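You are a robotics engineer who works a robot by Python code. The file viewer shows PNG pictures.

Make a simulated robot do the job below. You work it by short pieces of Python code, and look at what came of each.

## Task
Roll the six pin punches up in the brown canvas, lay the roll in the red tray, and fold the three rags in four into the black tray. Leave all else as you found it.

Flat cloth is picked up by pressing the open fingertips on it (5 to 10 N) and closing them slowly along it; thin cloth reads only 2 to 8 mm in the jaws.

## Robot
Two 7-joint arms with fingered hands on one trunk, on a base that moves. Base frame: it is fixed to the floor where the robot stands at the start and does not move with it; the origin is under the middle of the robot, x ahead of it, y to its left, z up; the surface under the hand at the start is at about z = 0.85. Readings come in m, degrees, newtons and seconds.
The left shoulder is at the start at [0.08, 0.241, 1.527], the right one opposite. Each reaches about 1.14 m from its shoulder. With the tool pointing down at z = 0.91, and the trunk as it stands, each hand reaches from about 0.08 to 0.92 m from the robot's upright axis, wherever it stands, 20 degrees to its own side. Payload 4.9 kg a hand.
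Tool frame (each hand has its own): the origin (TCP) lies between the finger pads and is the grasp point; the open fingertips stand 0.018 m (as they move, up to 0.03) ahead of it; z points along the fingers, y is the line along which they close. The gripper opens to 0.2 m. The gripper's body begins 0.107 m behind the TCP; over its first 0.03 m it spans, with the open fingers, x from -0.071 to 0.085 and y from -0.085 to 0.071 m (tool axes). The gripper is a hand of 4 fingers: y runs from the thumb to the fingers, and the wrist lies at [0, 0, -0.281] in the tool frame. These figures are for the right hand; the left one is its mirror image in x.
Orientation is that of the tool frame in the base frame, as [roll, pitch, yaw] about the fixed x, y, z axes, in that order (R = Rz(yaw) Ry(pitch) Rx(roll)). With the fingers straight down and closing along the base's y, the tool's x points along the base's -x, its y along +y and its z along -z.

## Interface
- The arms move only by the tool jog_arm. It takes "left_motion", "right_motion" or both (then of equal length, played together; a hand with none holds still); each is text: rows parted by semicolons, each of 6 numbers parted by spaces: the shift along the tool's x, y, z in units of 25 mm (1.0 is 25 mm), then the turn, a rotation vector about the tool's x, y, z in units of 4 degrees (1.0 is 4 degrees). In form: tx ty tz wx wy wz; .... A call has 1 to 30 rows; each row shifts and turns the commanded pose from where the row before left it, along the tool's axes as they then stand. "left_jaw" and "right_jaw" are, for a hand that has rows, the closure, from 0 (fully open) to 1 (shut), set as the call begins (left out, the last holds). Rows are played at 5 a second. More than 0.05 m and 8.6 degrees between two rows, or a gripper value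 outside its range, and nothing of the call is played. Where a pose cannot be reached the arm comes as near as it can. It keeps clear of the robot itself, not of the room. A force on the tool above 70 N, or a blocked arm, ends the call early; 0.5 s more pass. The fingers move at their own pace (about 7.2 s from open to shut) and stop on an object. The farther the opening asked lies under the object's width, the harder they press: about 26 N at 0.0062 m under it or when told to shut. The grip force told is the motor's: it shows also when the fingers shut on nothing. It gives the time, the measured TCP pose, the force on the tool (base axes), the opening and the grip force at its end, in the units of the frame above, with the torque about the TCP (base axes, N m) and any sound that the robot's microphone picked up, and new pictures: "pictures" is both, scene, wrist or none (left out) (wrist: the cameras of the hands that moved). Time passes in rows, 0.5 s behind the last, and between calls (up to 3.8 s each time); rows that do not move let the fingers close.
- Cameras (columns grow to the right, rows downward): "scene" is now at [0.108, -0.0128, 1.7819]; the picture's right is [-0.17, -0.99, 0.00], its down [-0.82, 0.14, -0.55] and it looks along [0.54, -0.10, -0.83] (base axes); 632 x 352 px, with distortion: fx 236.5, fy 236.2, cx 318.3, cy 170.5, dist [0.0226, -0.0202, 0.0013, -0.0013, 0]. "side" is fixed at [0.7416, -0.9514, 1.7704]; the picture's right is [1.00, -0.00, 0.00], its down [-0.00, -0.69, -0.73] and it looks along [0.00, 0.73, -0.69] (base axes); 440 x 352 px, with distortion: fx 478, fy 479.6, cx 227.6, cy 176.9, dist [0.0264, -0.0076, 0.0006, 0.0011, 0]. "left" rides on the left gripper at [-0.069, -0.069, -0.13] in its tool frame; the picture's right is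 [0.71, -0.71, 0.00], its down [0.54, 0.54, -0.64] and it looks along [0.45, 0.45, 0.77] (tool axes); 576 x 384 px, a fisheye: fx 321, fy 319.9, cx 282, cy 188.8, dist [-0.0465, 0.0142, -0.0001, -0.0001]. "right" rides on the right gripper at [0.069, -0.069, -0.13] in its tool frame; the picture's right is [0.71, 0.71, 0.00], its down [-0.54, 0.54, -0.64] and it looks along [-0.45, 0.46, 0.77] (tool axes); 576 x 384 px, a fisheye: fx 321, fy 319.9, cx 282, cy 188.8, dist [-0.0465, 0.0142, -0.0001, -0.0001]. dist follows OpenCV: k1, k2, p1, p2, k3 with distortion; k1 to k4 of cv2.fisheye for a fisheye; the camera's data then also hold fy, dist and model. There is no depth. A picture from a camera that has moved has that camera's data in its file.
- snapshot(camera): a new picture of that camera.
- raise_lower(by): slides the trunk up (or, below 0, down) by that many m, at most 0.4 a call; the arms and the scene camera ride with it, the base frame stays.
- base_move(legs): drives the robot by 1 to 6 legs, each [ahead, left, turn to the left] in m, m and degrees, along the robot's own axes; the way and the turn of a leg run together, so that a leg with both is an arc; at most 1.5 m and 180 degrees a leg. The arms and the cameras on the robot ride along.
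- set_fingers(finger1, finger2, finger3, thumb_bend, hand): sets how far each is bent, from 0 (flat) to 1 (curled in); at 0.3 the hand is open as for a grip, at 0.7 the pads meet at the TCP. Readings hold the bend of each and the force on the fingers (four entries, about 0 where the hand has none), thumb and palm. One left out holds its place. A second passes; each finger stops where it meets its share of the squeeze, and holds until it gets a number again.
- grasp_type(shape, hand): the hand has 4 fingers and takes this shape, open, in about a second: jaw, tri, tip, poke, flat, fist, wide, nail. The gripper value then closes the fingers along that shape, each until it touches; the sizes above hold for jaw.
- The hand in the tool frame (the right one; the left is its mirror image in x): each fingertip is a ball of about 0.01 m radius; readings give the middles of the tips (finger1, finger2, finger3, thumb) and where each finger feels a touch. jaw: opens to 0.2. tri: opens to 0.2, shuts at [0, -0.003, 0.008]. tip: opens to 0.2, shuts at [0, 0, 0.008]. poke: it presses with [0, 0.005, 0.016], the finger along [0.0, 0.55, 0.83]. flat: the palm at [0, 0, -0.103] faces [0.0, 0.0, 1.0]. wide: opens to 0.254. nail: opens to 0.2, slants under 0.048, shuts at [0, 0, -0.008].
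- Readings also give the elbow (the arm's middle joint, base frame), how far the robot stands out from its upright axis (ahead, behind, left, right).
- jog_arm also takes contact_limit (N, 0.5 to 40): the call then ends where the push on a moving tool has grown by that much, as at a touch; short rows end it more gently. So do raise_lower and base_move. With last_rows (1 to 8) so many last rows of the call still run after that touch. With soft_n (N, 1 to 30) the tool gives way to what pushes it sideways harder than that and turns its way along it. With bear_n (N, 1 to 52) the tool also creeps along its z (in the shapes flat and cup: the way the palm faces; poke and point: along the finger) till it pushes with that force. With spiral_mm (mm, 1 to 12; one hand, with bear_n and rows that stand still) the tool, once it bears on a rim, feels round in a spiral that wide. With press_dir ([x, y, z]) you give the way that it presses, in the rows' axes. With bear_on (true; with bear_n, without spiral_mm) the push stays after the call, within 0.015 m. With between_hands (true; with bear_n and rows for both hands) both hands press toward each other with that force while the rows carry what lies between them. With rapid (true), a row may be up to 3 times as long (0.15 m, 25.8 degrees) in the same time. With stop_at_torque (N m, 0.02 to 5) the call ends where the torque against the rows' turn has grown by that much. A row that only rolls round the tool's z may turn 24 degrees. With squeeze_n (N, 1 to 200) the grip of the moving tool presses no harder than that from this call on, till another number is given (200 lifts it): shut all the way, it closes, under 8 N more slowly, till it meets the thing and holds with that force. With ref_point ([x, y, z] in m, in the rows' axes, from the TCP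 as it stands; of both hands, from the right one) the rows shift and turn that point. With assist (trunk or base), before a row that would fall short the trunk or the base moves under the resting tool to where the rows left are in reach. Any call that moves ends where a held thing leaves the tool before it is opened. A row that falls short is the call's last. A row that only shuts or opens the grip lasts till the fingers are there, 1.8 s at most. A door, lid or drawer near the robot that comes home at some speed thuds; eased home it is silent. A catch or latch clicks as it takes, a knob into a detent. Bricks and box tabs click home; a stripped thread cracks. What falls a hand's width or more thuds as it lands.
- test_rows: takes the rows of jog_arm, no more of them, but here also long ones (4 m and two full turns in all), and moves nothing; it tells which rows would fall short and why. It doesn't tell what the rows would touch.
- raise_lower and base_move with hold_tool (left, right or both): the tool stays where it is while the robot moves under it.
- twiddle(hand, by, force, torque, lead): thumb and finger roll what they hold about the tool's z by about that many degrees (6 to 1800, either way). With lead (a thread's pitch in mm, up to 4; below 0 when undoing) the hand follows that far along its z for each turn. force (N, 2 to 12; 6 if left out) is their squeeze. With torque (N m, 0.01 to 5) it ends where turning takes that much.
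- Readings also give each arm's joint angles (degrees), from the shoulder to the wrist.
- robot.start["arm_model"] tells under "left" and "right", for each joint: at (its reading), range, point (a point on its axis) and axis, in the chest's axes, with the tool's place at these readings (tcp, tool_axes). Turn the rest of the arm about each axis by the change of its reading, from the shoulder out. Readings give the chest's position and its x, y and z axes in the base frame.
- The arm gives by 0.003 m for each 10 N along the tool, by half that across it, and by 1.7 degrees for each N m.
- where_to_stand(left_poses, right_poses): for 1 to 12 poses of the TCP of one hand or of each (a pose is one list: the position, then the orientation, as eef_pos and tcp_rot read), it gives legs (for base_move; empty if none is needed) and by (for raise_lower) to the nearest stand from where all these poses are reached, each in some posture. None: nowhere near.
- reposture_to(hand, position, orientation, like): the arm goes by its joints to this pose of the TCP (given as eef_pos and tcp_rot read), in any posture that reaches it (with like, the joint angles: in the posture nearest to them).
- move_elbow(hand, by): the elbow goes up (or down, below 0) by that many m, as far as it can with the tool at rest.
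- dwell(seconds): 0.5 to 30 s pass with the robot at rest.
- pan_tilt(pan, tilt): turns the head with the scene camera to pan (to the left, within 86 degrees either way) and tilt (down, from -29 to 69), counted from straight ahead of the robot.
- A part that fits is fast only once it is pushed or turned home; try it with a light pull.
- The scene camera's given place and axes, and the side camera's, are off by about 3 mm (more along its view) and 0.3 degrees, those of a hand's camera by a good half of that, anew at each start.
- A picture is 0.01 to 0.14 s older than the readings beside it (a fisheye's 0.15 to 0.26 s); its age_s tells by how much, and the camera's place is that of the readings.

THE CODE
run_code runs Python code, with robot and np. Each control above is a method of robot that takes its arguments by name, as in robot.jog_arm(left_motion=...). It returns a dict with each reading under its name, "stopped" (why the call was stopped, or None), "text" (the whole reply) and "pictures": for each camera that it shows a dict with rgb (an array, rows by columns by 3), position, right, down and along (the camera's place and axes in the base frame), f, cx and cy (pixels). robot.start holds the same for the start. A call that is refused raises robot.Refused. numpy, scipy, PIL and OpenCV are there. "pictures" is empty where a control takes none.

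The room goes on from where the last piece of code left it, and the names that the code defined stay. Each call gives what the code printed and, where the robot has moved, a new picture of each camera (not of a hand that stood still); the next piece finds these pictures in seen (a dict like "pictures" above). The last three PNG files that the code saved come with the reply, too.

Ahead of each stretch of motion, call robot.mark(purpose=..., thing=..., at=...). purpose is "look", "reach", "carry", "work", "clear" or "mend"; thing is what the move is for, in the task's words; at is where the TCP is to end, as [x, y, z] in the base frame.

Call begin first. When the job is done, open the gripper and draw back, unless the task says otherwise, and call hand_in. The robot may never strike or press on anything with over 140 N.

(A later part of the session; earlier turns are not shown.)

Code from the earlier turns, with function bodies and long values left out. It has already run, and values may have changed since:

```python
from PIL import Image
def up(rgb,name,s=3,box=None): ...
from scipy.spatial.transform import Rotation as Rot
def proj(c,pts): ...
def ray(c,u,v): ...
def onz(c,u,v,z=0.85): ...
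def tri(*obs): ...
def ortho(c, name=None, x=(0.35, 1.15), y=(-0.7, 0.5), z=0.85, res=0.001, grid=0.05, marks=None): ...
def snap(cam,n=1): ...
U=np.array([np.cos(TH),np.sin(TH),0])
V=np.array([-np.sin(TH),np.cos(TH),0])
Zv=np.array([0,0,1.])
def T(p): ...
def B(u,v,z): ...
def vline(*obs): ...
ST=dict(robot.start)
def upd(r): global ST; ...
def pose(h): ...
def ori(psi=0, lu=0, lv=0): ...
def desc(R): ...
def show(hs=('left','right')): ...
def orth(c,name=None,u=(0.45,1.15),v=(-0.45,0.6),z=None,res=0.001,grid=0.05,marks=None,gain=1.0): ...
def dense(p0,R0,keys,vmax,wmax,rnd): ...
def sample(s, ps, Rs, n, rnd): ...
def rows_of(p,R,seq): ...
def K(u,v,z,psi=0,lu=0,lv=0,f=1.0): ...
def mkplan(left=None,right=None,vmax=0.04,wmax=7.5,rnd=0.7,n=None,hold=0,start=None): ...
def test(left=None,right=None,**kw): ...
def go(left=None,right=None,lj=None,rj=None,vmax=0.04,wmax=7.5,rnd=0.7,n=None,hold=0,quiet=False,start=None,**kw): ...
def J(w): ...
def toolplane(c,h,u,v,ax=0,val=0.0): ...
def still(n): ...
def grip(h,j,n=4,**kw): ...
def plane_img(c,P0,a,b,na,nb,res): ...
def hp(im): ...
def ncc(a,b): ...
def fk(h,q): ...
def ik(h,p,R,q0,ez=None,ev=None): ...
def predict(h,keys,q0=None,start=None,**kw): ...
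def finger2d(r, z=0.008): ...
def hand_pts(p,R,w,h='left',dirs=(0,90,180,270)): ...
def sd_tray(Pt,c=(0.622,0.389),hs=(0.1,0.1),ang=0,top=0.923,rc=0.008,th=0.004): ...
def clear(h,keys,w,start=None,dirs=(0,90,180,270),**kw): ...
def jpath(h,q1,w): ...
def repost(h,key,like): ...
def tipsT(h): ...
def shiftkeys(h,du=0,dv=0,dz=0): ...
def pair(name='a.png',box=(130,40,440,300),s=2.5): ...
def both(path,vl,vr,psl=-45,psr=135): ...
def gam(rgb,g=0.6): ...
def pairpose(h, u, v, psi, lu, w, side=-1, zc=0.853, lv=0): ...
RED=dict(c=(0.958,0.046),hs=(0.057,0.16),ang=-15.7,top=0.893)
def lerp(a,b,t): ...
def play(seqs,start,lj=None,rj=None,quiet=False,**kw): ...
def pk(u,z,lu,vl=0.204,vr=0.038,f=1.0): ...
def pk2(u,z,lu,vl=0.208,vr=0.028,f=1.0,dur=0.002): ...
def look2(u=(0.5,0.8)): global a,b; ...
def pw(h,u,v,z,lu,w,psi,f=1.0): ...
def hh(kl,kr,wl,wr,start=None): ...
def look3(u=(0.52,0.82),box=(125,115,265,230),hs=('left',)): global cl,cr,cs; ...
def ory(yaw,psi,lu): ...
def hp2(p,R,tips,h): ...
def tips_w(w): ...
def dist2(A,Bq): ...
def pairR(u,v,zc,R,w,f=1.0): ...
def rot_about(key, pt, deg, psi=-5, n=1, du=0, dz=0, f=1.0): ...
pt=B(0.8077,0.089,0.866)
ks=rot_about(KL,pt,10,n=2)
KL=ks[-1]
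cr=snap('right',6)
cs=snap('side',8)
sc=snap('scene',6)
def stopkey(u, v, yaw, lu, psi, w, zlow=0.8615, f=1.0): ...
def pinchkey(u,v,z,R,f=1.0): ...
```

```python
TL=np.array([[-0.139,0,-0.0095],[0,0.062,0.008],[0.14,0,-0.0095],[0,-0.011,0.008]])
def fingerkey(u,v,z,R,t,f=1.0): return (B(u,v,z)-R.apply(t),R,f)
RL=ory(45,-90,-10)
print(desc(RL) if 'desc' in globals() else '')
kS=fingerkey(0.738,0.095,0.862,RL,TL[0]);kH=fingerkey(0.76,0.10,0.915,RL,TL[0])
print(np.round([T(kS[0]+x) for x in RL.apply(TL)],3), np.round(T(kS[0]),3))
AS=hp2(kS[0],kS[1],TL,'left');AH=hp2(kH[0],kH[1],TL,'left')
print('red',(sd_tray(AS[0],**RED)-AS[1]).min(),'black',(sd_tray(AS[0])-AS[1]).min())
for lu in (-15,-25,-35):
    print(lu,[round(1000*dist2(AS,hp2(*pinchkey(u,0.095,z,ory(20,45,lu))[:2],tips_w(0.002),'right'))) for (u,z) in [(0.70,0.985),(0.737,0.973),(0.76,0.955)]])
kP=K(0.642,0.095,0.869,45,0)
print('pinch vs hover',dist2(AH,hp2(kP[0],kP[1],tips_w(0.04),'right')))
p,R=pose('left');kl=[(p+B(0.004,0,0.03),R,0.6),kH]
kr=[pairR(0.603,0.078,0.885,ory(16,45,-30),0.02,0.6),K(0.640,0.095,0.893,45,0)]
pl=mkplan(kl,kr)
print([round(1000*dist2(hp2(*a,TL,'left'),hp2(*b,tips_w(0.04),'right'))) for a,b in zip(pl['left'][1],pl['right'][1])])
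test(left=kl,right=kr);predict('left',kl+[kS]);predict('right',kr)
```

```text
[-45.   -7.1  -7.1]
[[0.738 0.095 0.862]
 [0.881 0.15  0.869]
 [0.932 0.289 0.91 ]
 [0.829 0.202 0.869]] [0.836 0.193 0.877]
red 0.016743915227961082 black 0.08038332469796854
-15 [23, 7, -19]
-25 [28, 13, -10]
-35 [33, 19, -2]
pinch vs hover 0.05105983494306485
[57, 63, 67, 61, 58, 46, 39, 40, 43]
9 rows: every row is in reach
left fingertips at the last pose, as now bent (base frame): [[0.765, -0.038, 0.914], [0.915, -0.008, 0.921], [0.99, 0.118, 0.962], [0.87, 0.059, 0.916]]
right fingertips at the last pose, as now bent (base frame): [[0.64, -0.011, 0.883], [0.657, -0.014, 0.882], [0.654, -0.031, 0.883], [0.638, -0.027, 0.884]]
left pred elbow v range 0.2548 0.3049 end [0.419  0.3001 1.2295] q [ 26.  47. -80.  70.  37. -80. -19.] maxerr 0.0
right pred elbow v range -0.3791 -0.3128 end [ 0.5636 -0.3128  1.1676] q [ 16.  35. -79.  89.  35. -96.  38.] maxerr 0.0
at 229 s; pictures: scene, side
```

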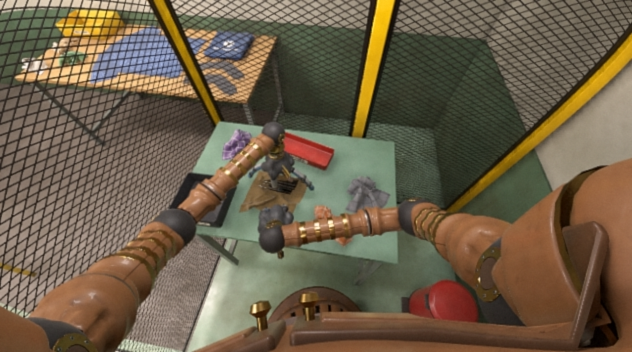

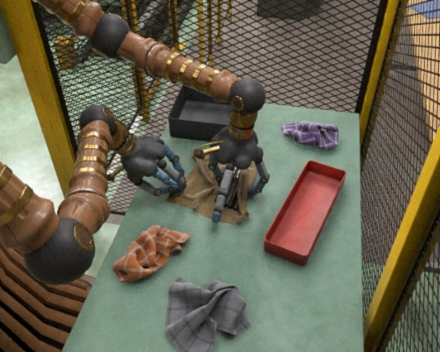

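```python
robot.mark(purpose='mend',thing='brown canvas',at=[float(x) for x in kr[-1][0]])
go(left=kl,right=kr,rj=J(0.04),rnd=0.6)
print(np.round(tipsT('left'),4));print(np.round(tipsT('right'),4))
look3(u=(0.55,0.85),box=(135,115,275,230),hs=('left','right'))
```

```text
t 231.0 stopped None
left uvz [0.8577 0.1988 0.9288] psi,lu,lv [-45.   -7.1  -7.2] F [-1.2, -2.2, -0.1] w 0.1274 grip 0.0 ff [0.1, 0.1, 0.1, 0.1, 0.0, 0.0] 
    elbow [0.4335 0.3105 1.249 ] q [26.1, 50.1, -78.0, 73.4, 38.8, -84.9, -18.8]
right uvz [0.6401 0.0958 0.8929] psi,lu,lv [45.1  0.  -0. ] F [0.0, 1.7, 1.7] w 0.0393 grip 0.1 ff [0.1, 0.1, 0.0, 0.0, 0.0, 0.0] 
    elbow [ 0.5539 -0.313   1.159 ] q [16.4, 33.1, -77.8, 90.7, 32.3, -97.1, 36.7]
    err left [-0.0003  0.0008 -0.001 ] 0.14 rows 9
    err right [ 0.0001  0.0008 -0.0001] 0.1 rows 9
    ["left joints allow a turn about the tool's z of: [170.0, -210.0]", "right joints allow a turn about the tool's z of: [150.0, -240.0]", 'stops so far: 1']
[[0.7601 0.1007 0.9137]
 [0.9016 0.1576 0.9201]
 [0.9536 0.2953 0.9627]
 [0.8458 0.2141 0.9167]]
[[0.6188 0.1169 0.8849]
 [0.6609 0.1177 0.8855]
 [0.662  0.0743 0.8841]
 [0.6193 0.0745 0.8851]]
at 231 s; pictures: scene, right, left, side, b.png, a.png
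```

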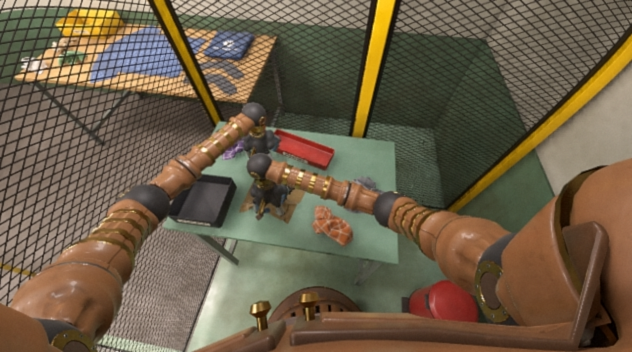

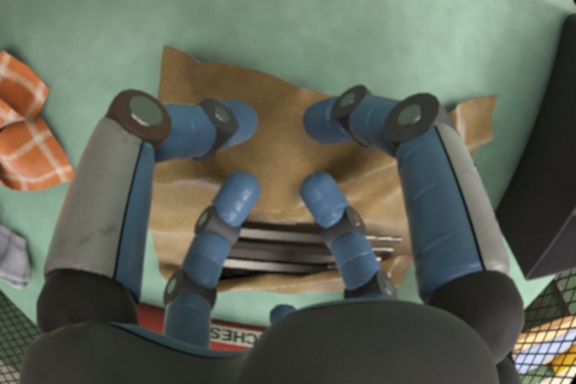

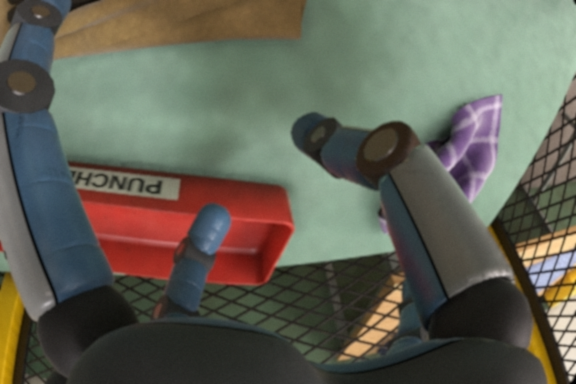

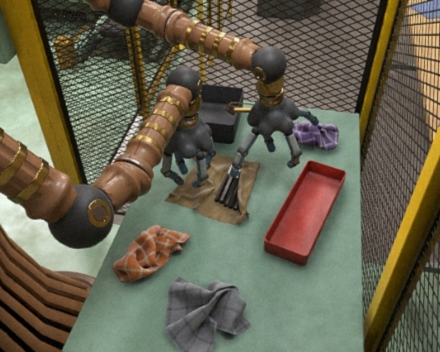

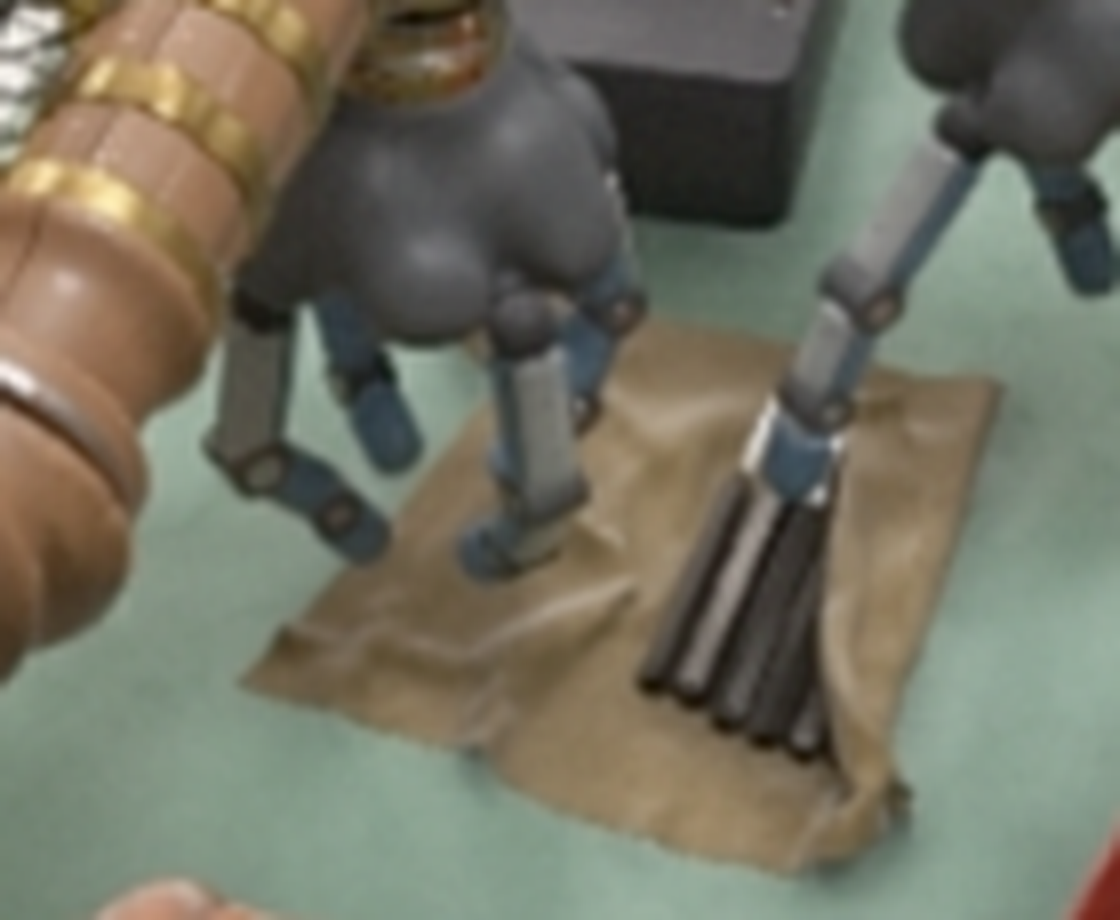

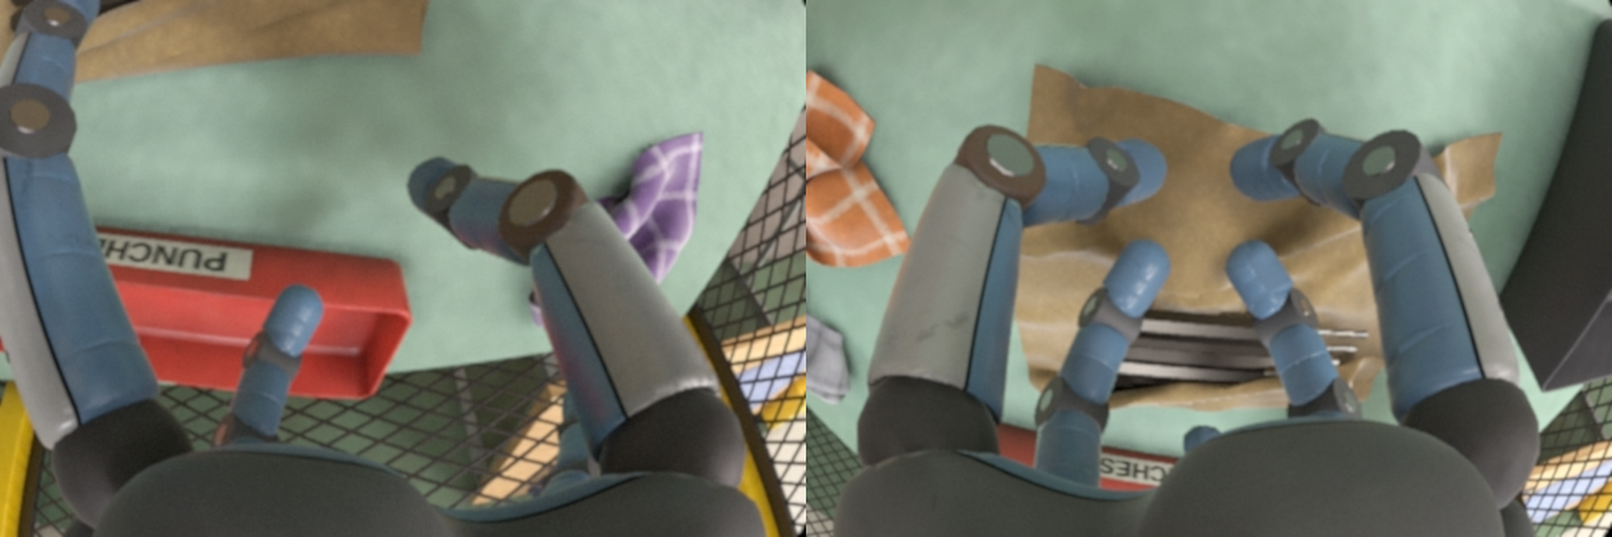

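```python
cr=snap('right',4);cs=snap('side',6)
Image.fromarray(np.hstack([orth(c,None,u=(0.55,0.85),v=(-0.05,0.30),z=0.854,res=0.0005,gain=1.3,marks=tipsT('left')+tipsT('right')) for c in (cr,cs)])).save('c.png')
```

```text
at 231 s; pictures: c.png
```

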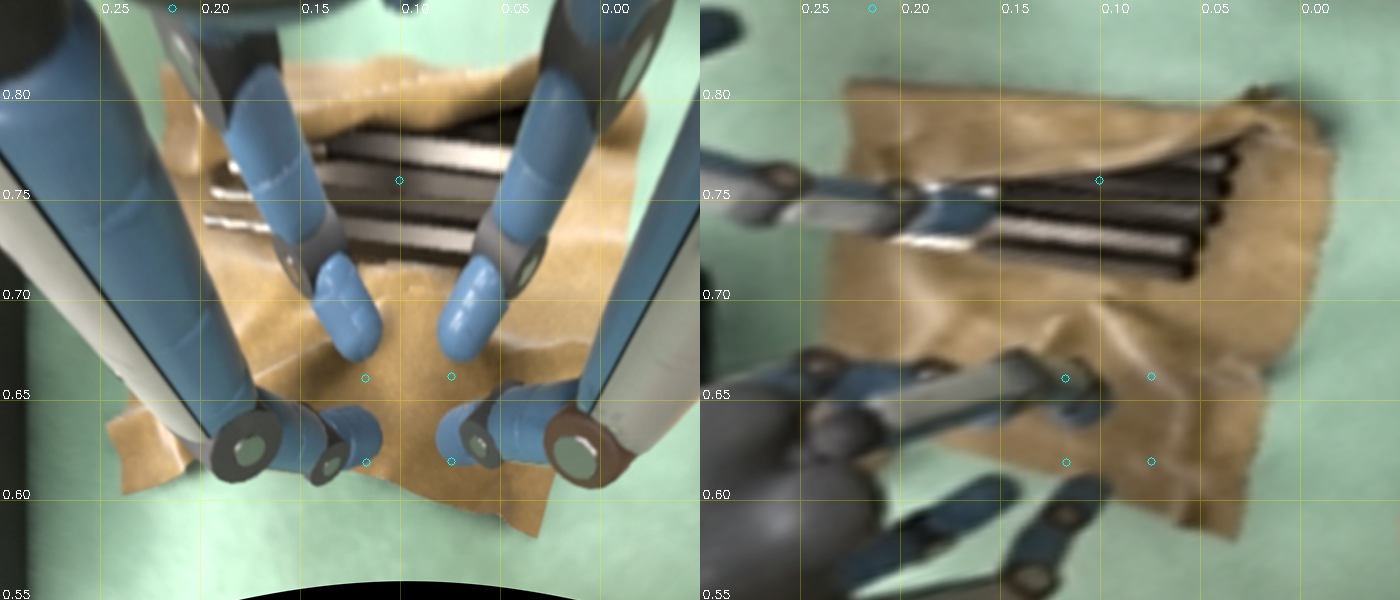

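```python
kP=K(0.640,0.093,0.8675,36,0)
robot.mark(purpose='reach',thing='brown canvas',at=[float(x) for x in kP[0]])
go(right=[K(0.640,0.0935,0.876,38,0),K(0.640,0.093,0.8675,36,0,0,0.25)],rnd=0.4,vmax=0.02)
r=grip('right',1.0,6,bear_n=7)
look3(u=(0.55,0.85),box=(135,115,275,230),hs=('right',))
```

```text
t 232.0 stopped None
right uvz [0.6401 0.0927 0.8695] psi,lu,lv [36.1 -0.2  0.1] F [0.8, 0.6, 6.9] w 0.0399 grip 0.1 ff [0.0, 0.0, 0.1, 0.1, 0.1, 0.1] 
    elbow [ 0.5417 -0.3132  1.152 ] q [16.2, 31.1, -77.1, 88.2, 30.0, -95.0, 43.8]
    err right [ 0.0001 -0.0003  0.002 ] 0.25 rows 4
    ["right joints allow a turn about the tool's z of: [140.0, -240.0]", 'stops so far: 1']
t 235.2 stopped None
right uvz [0.6407 0.0925 0.8699] psi,lu,lv [36.  -0.3  0. ] F [0.5, 0.7, 7.7] w 0.003 grip 26.1 ff [0.1, 0.1, 0.0, 0.1, 0.1, 0.0] 
    elbow [ 0.5407 -0.3134  1.151 ] q [16.3, 31.0, -77.1, 88.4, 29.9, -95.1, 43.7]
   tips [[0.0118, 0.0004, 0.0081], [-0.0006, 0.0107, 0.0076], [-0.01, 0.0017, 0.0077], [0.0002, -0.0126, 0.0079]]
at 235 s; pictures: scene, right, side, b.png, a.png, c.png
```

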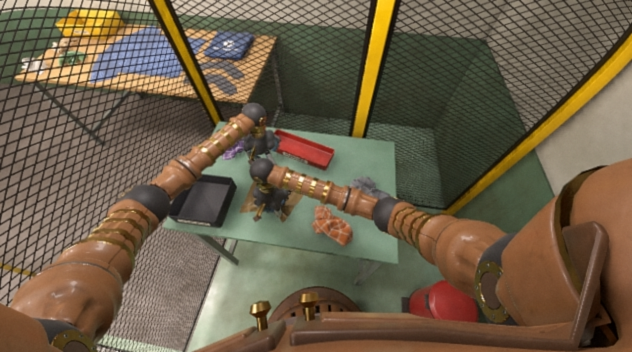

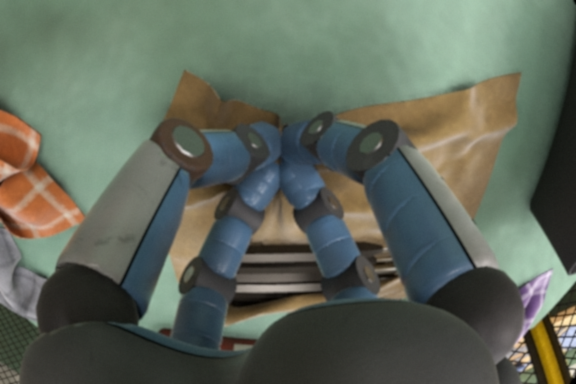

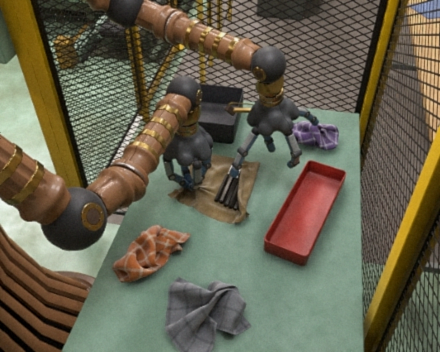

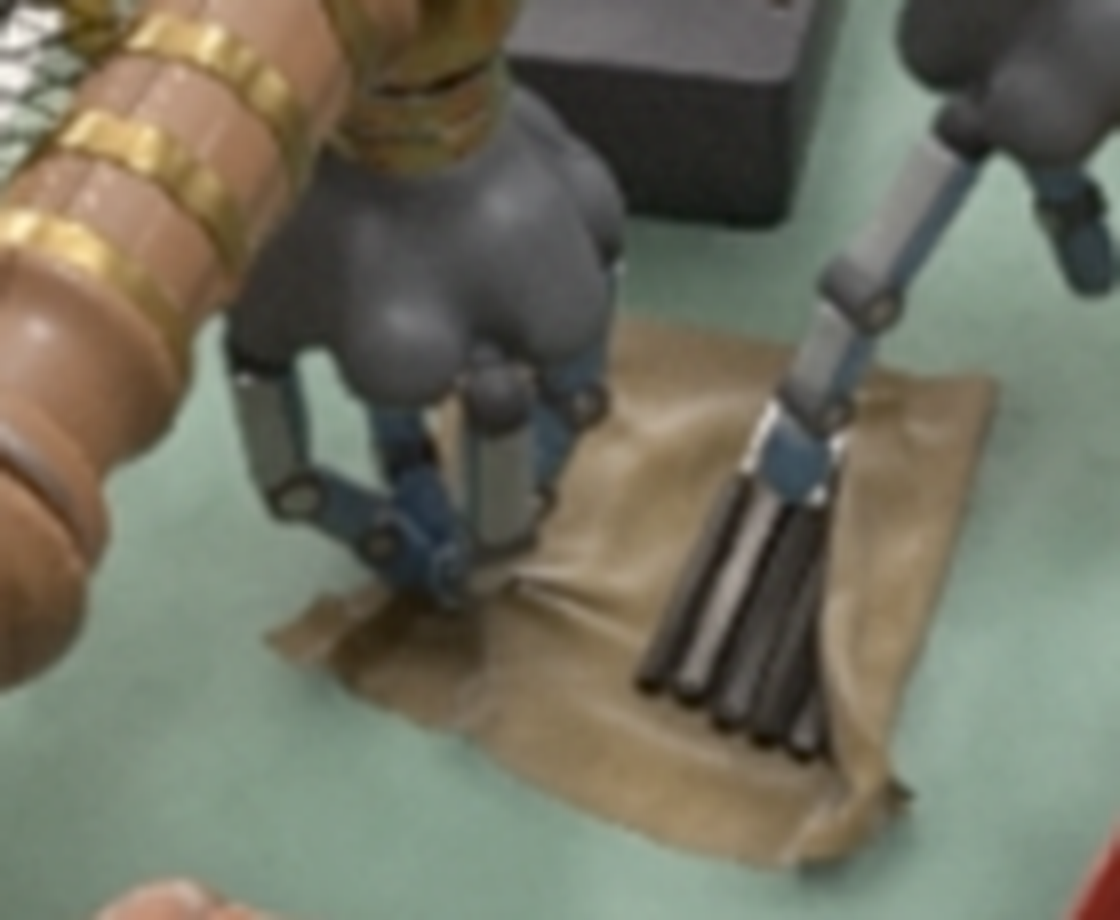

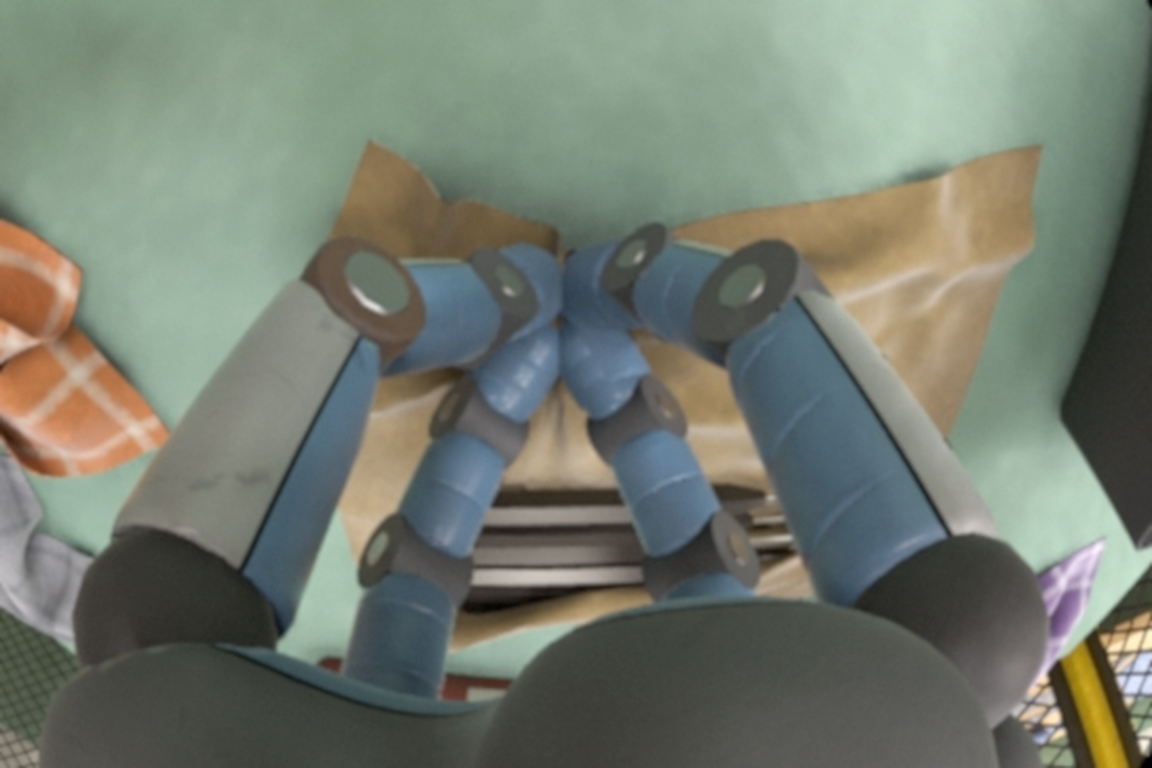

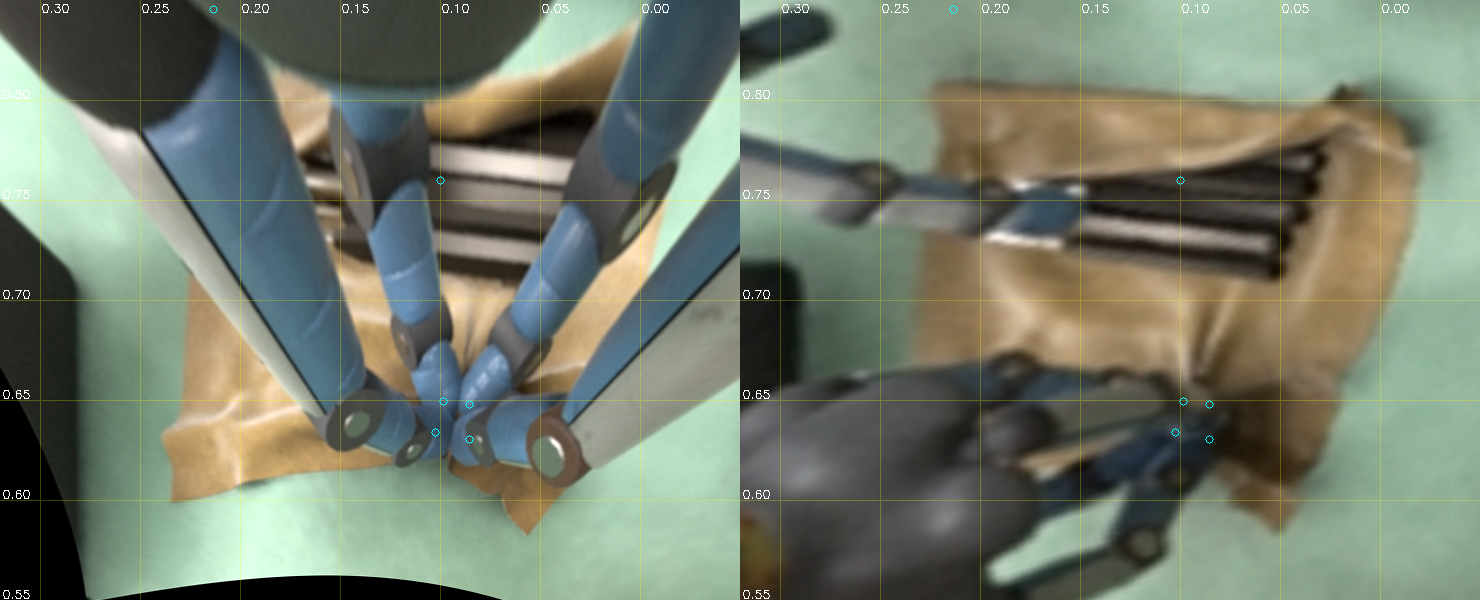

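```python
kr=[K(0.632,0.093,0.880,36,0,0,0.5),K(0.556,0.099,0.884,39,0)]
kl=[fingerkey(0.755,0.10,0.90,RL,TL[0])]
robot.mark(purpose='work',thing='brown canvas',at=[float(x) for x in kr[-1][0]])
go(right=kr,left=kl,vmax=0.012,rnd=0.6)
print(np.round(tipsT('left'),4))
look3(u=(0.5,0.8),box=(120,115,260,230),hs=('left','right'))
```

```text
t 238.0 stopped None
left uvz [0.8537 0.1983 0.9147] psi,lu,lv [-45.3  -7.2  -7.1] F [-0.5, -1.7, -0.2] w 0.1274 grip 0.1 ff [0.0, 0.0, 0.0, 0.1, 0.0, 0.0] 
    elbow [0.4287 0.3086 1.243 ] q [26.3, 49.1, -78.4, 72.7, 38.2, -83.6, -19.3]
right uvz [0.5558 0.0994 0.8827] psi,lu,lv [39.   0.1 -0.2] F [1.7, 1.5, -0.1] w 0.003 grip 26.4 ff [0.0, 0.1, 0.0, 0.1, 0.1, 0.0] 
    elbow [ 0.5085 -0.3151  1.132 ] q [16.7, 26.6, -81.4, 96.7, 26.6, -99.5, 47.6]
    err left [ 0.0007  0.0004 -0.0001] 0.32 rows 11
    err right [-0.0002  0.0004 -0.0013] 0.2 rows 11
    ["left joints allow a turn about the tool's z of: [170.0, -210.0]", "right joints allow a turn about the tool's z of: [140.0, -260.0]", 'stops so far: 1']
[[0.7556 0.1008 0.8996]
 [0.8974 0.1569 0.9061]
 [0.9501 0.2944 0.9486]
 [0.8419 0.2137 0.9025]]
at 238 s; pictures: scene, right, left, side, b.png, a.png
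```

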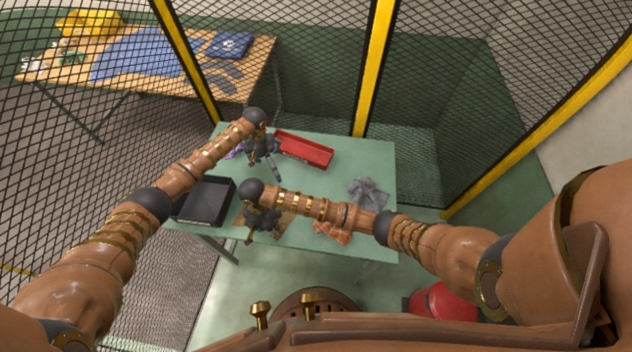

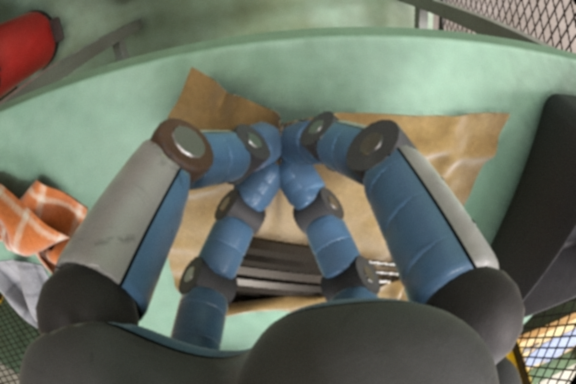

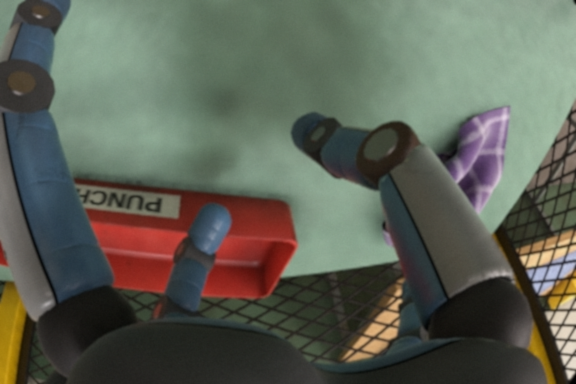

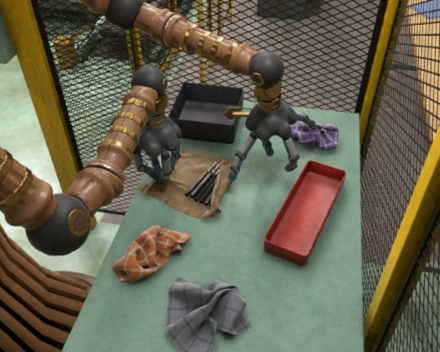

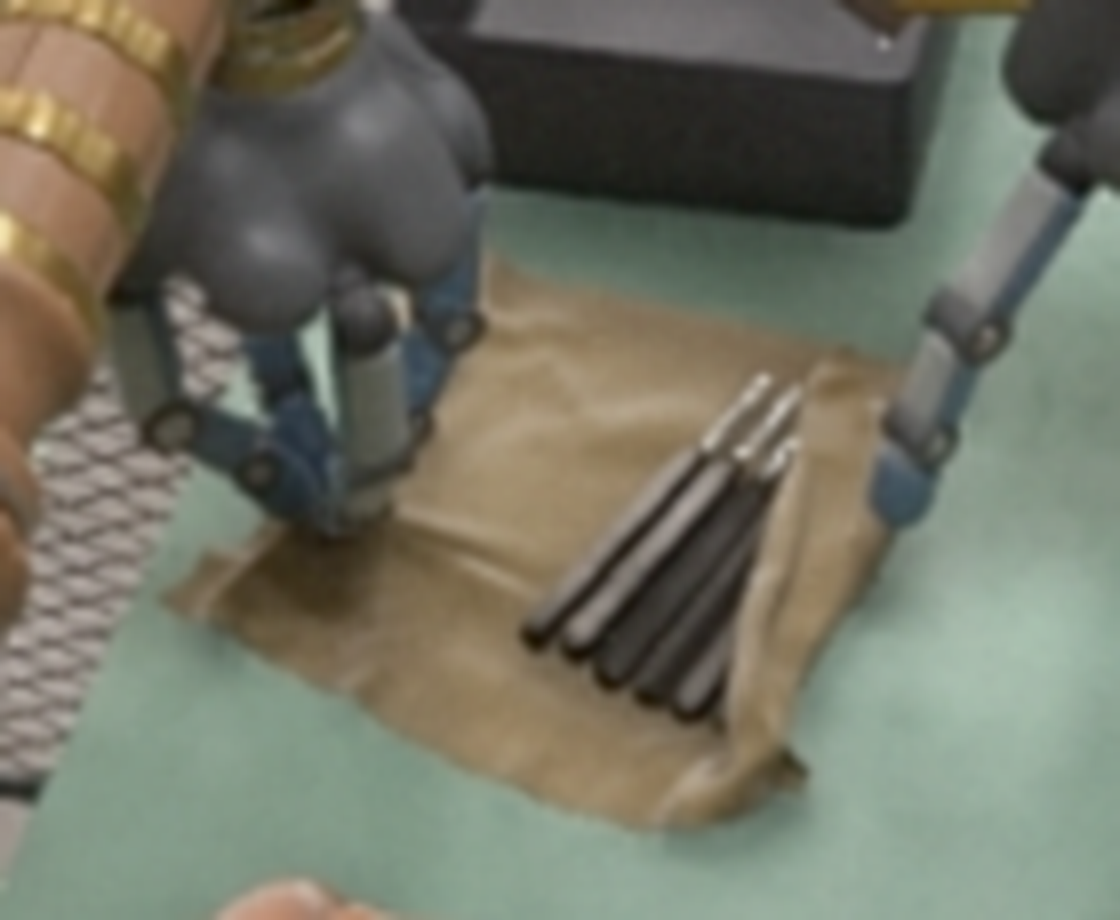

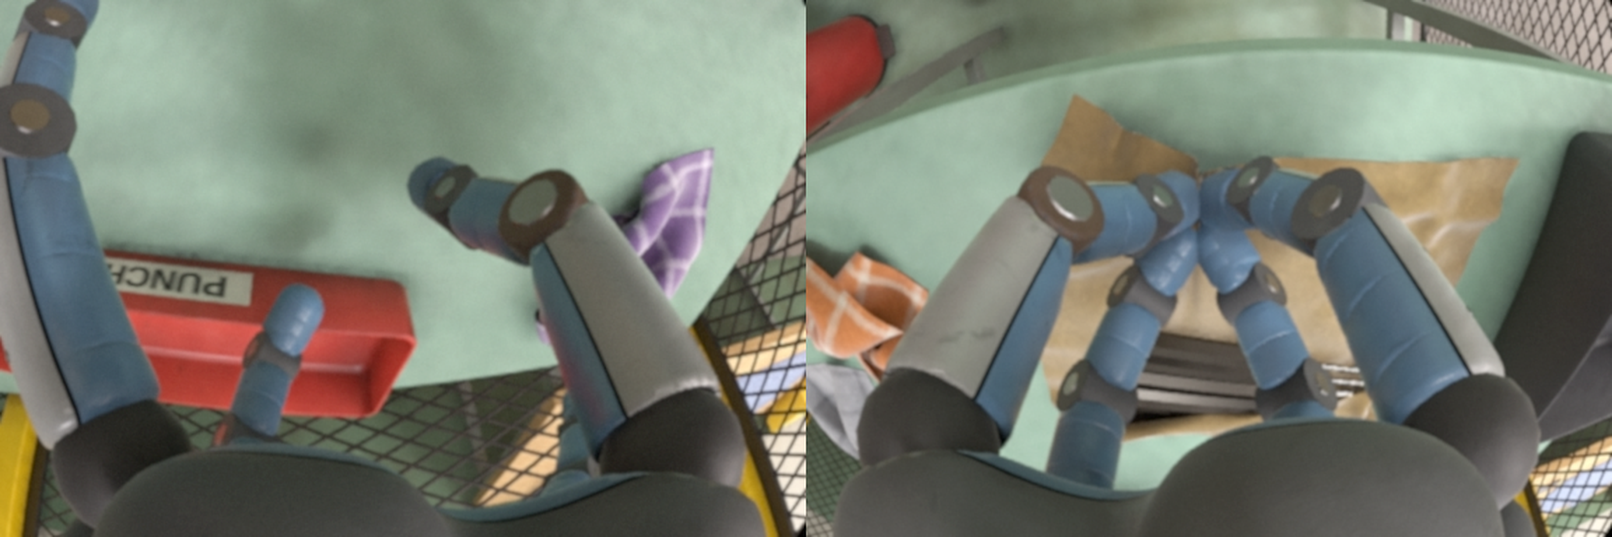

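```python
def ov(cams=('right','side'),u=(0.5,0.8),v=(-0.05,0.30),z=0.859,name='c.png',res=0.0005):
    cc=[snap(c,5) for c in cams]
    Image.fromarray(np.hstack([orth(c,None,u=u,v=v,z=z,res=res,gain=1.3,marks=tipsT('left')+tipsT('right')) for c in cc])).save(name);return cc
ov();pass
```

```text
at 238 s; pictures: c.png
```

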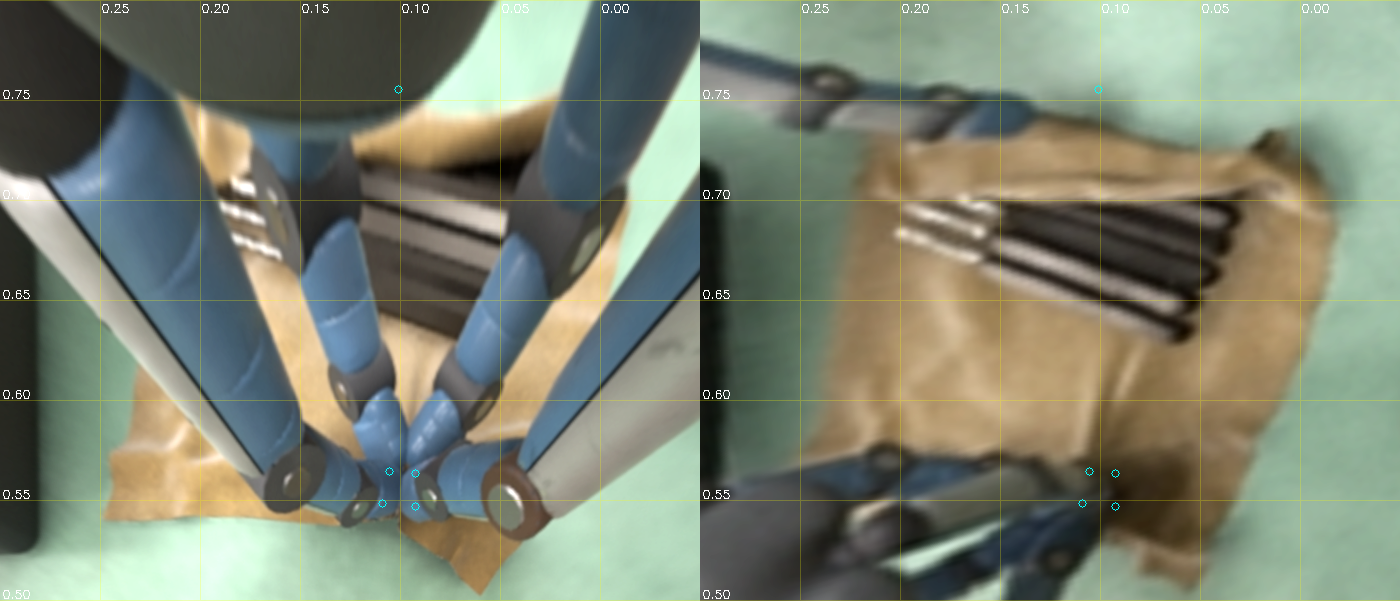

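```python
an=np.radians(-15.5);nU,nV=np.cos(an),np.sin(an);P0=(0.556,0.099)
def sk(x,z,R,f=1.0,s=0): return pinchkey(P0[0]+nU*x-nV*s,P0[1]+nV*x+nU*s,z,R,f)
def arc(a,L=0.084,x0=0.084,z0=0.857): return x0-L*np.cos(np.radians(a)),z0+L*np.sin(np.radians(a))
kS=fingerkey(0.749,0.083,0.8622,RL,TL[0],0.5)
kr1=[sk(*arc(30),ory(-4,45,-5)),sk(*arc(52),ory(0,45,-12))]
kr2=[sk(*arc(70),ory(3,45,-18)),sk(*arc(88,0.087),ory(6,45,-23)),sk(0.108,0.954,ory(8,45,-27),0.5),sk(0.130,0.959,ory(10,45,-30),0.5)]
AS=hp2(kS[0],kS[1],TL,'left');print('red',(sd_tray(AS[0],**RED)-AS[1]).min(),[round(1000*dist2(AS,hp2(k[0],k[1],tips_w(0.002),'right'))) for k in kr2])
robot.mark(purpose='work',thing='pin punches',at=[float(x) for x in kr2[-1][0]])
r=go(left=[kS],right=kr1,vmax=0.02,rnd=0.5)
if not r['stopped']: r=go(right=kr2,vmax=0.016,rnd=0.5)
show(('left',));print(np.round(tipsT('left'),4))
look3(u=(0.5,0.8),box=(130,100,270,230),hs=('left','right'))
```

```text
red 0.002907100665559442 [75, 63, 52, 47]
t 239.6 stopped None
left uvz [0.8477 0.1806 0.8768] psi,lu,lv [-44.8  -7.   -7. ] F [-0.9, -1.8, -0.4] w 0.1274 grip 0.1 ff [0.0, 0.0, 0.0, 0.0, 0.0, 0.1] 
    elbow [0.428  0.2902 1.229 ] q [24.2, 46.9, -78.8, 69.5, 36.3, -80.6, -18.2]
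right uvz [0.586  0.0901 0.9305] psi,lu,lv [ 44.8 -11.5   0.3] F [-0.8, -0.9, 0.5] w 0.003 grip 25.5 ff [0.0, 0.0, 0.0, 0.1, 0.1, 0.0] 
    elbow [ 0.5349 -0.3205  1.146 ] q [18.4, 30.7, -87.0, 104.0, 19.5, -104.3, 46.7]
    err left [ 0.0007 -0.0004 -0.0002] 0.22 rows 6
    err right [ 0.0006 -0.0002 -0.0005] 0.61 rows 6
    ["left joints allow a turn about the tool's z of: [170.0, -210.0]", "right joints allow a turn about the tool's z of: [150.0, -270.0]", 'stops so far: 1']
t 242.5 stopped None
right uvz [0.6769 0.0633 0.9665] psi,lu,lv [ 55.  -29.6  -5.3] F [-1.4, -0.2, -2.4] w 0.0026 grip 25.8 ff [0.0, 0.0, 0.0, 0.1, 0.0, 0.0] 
    elbow [ 0.5793 -0.3745  1.174 ] q [29.3, 38.5, -100.7, 110.7, 7.7, -98.2, 40.0]
    err right [-0.0005 -0.0002  0.0006] 0.1 rows 11
    ["right joints allow a turn about the tool's z of: [170.0, -270.0]", 'stops so far: 1']
t 242.5 stopped None
left uvz [0.8469 0.1802 0.8768] psi,lu,lv [-44.7  -7.   -7.1] F [0.5, -2.1, 0.0] w 0.1271 grip 0.0 ff [0.1, 0.0, 0.1, 0.1, 0.1, 0.0] 
    elbow [0.4285 0.2933 1.231 ] q [24.6, 47.4, -79.8, 69.8, 37.0, -80.3, -17.5]
[[0.7493 0.0825 0.8614]
 [0.8911 0.1393 0.8682]
 [0.9423 0.2773 0.9104]
 [0.835  0.1955 0.8646]]
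at 243 s; pictures: scene, right, left, side, b.png, a.png
```

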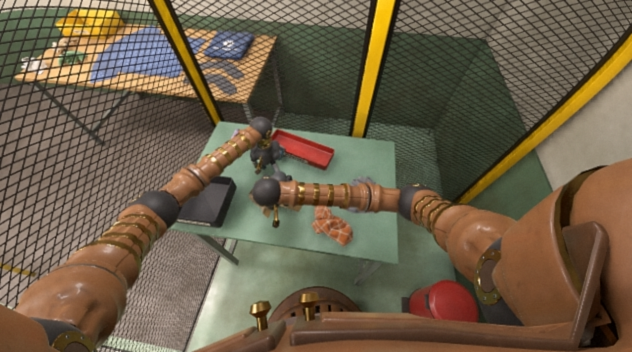

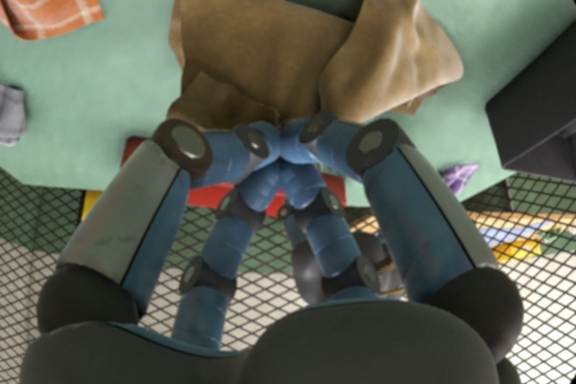

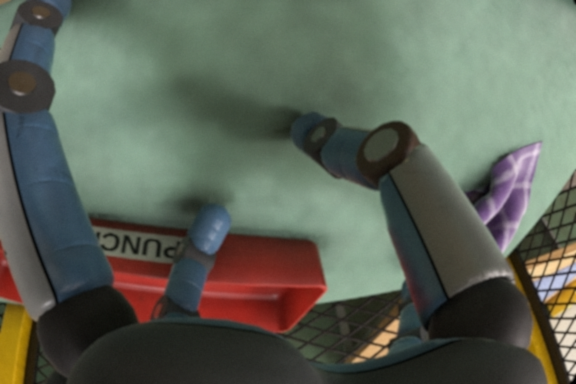

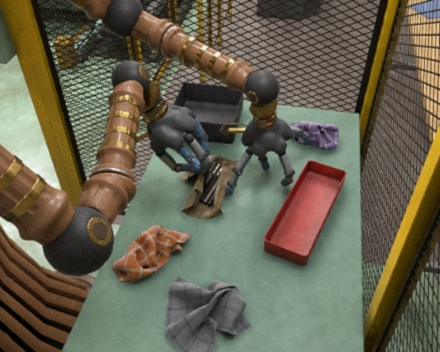

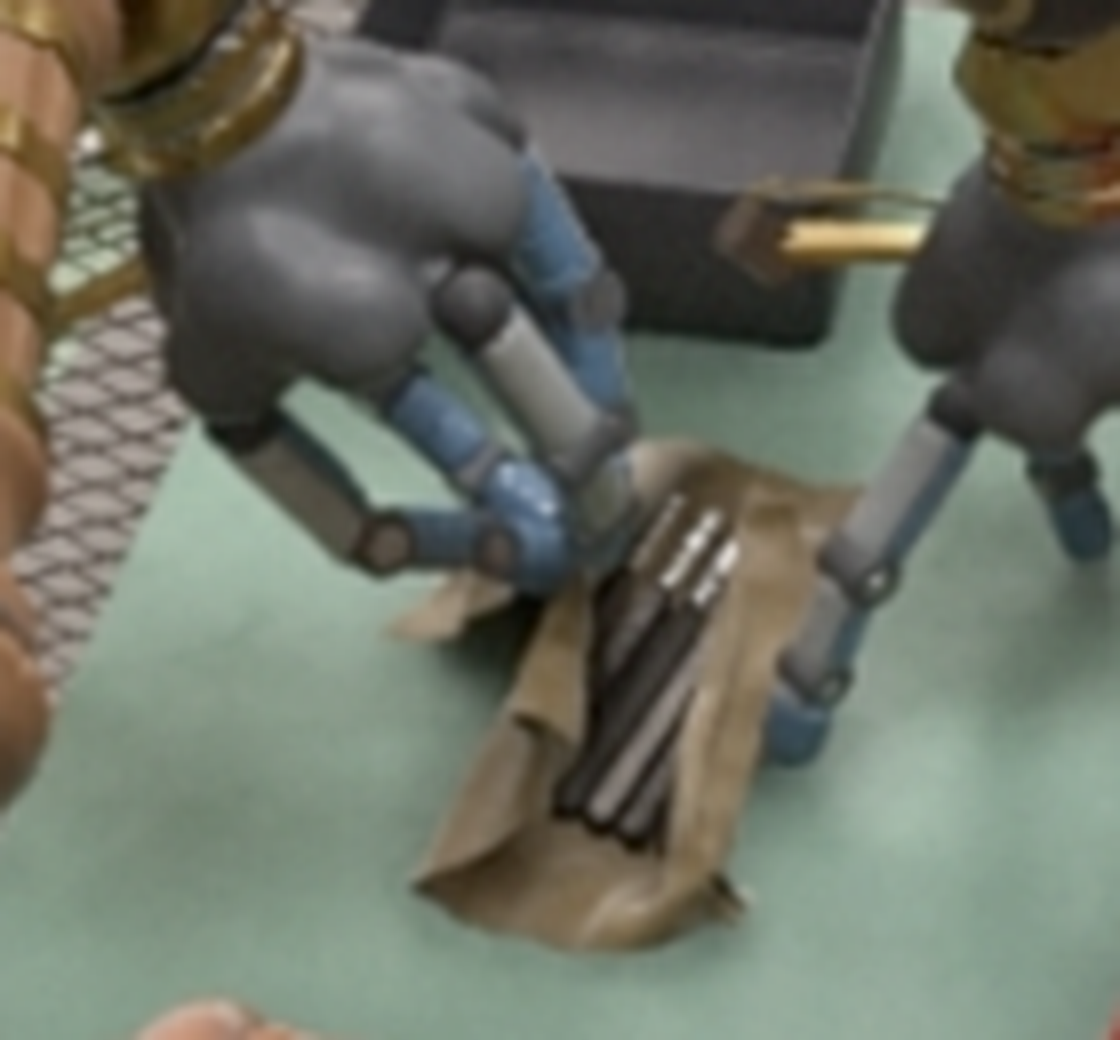

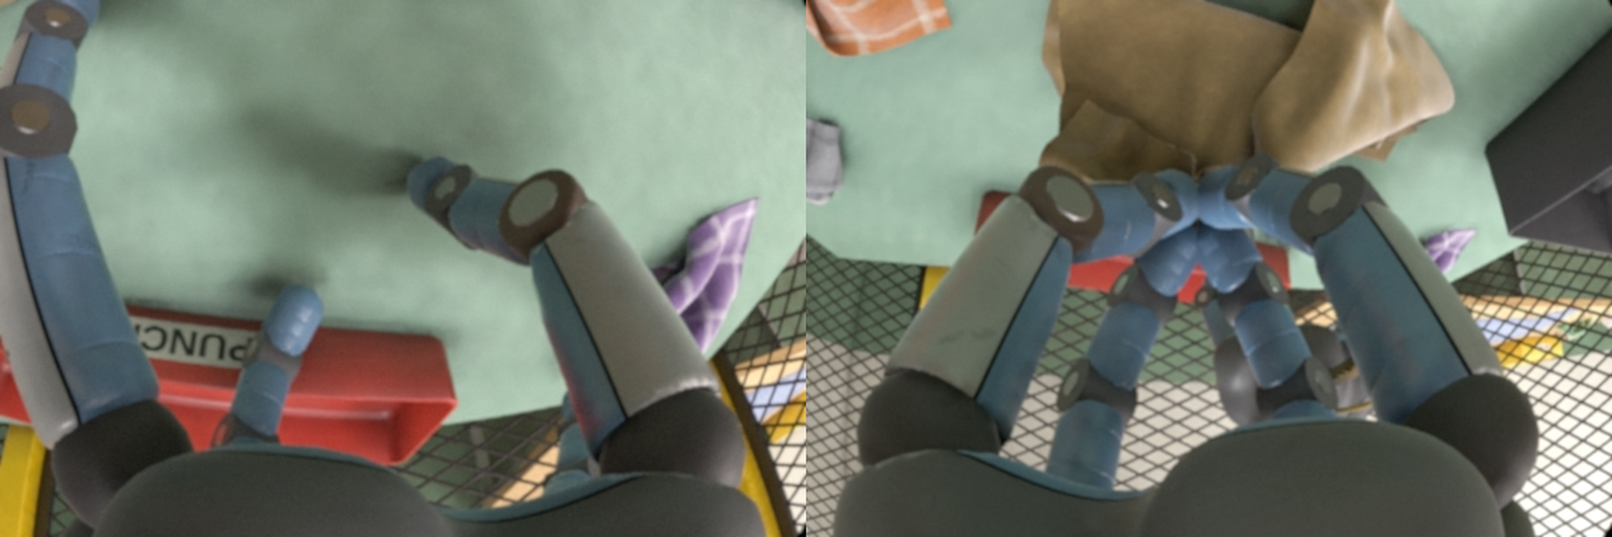

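```python
cs=snap('side',10);up(gam(cs['rgb'],0.6),'b.png',16,(172,148,242,226))
cr=snap('right',4);sc=snap('scene',6)
Image.fromarray(np.hstack([orth(c,None,u=(0.55,0.8),v=(-0.05,0.30),z=0.856,res=0.0005,gain=1.3,marks=tipsT('left')+tipsT('right')) for c in (cr,cs)])).save('c.png')
for k in [sk(0.15,0.962,ory(12,45,-32)),sk(0.168,0.96,ory(14,45,-34)),sk(0.19,0.955,ory(14,45,-34))]: print(round(1000*dist2(AS,hp2(k[0],k[1],tips_w(0.002),'right'))))
```

```text
44
44
40
at 243 s; pictures: b.png, c.png
```

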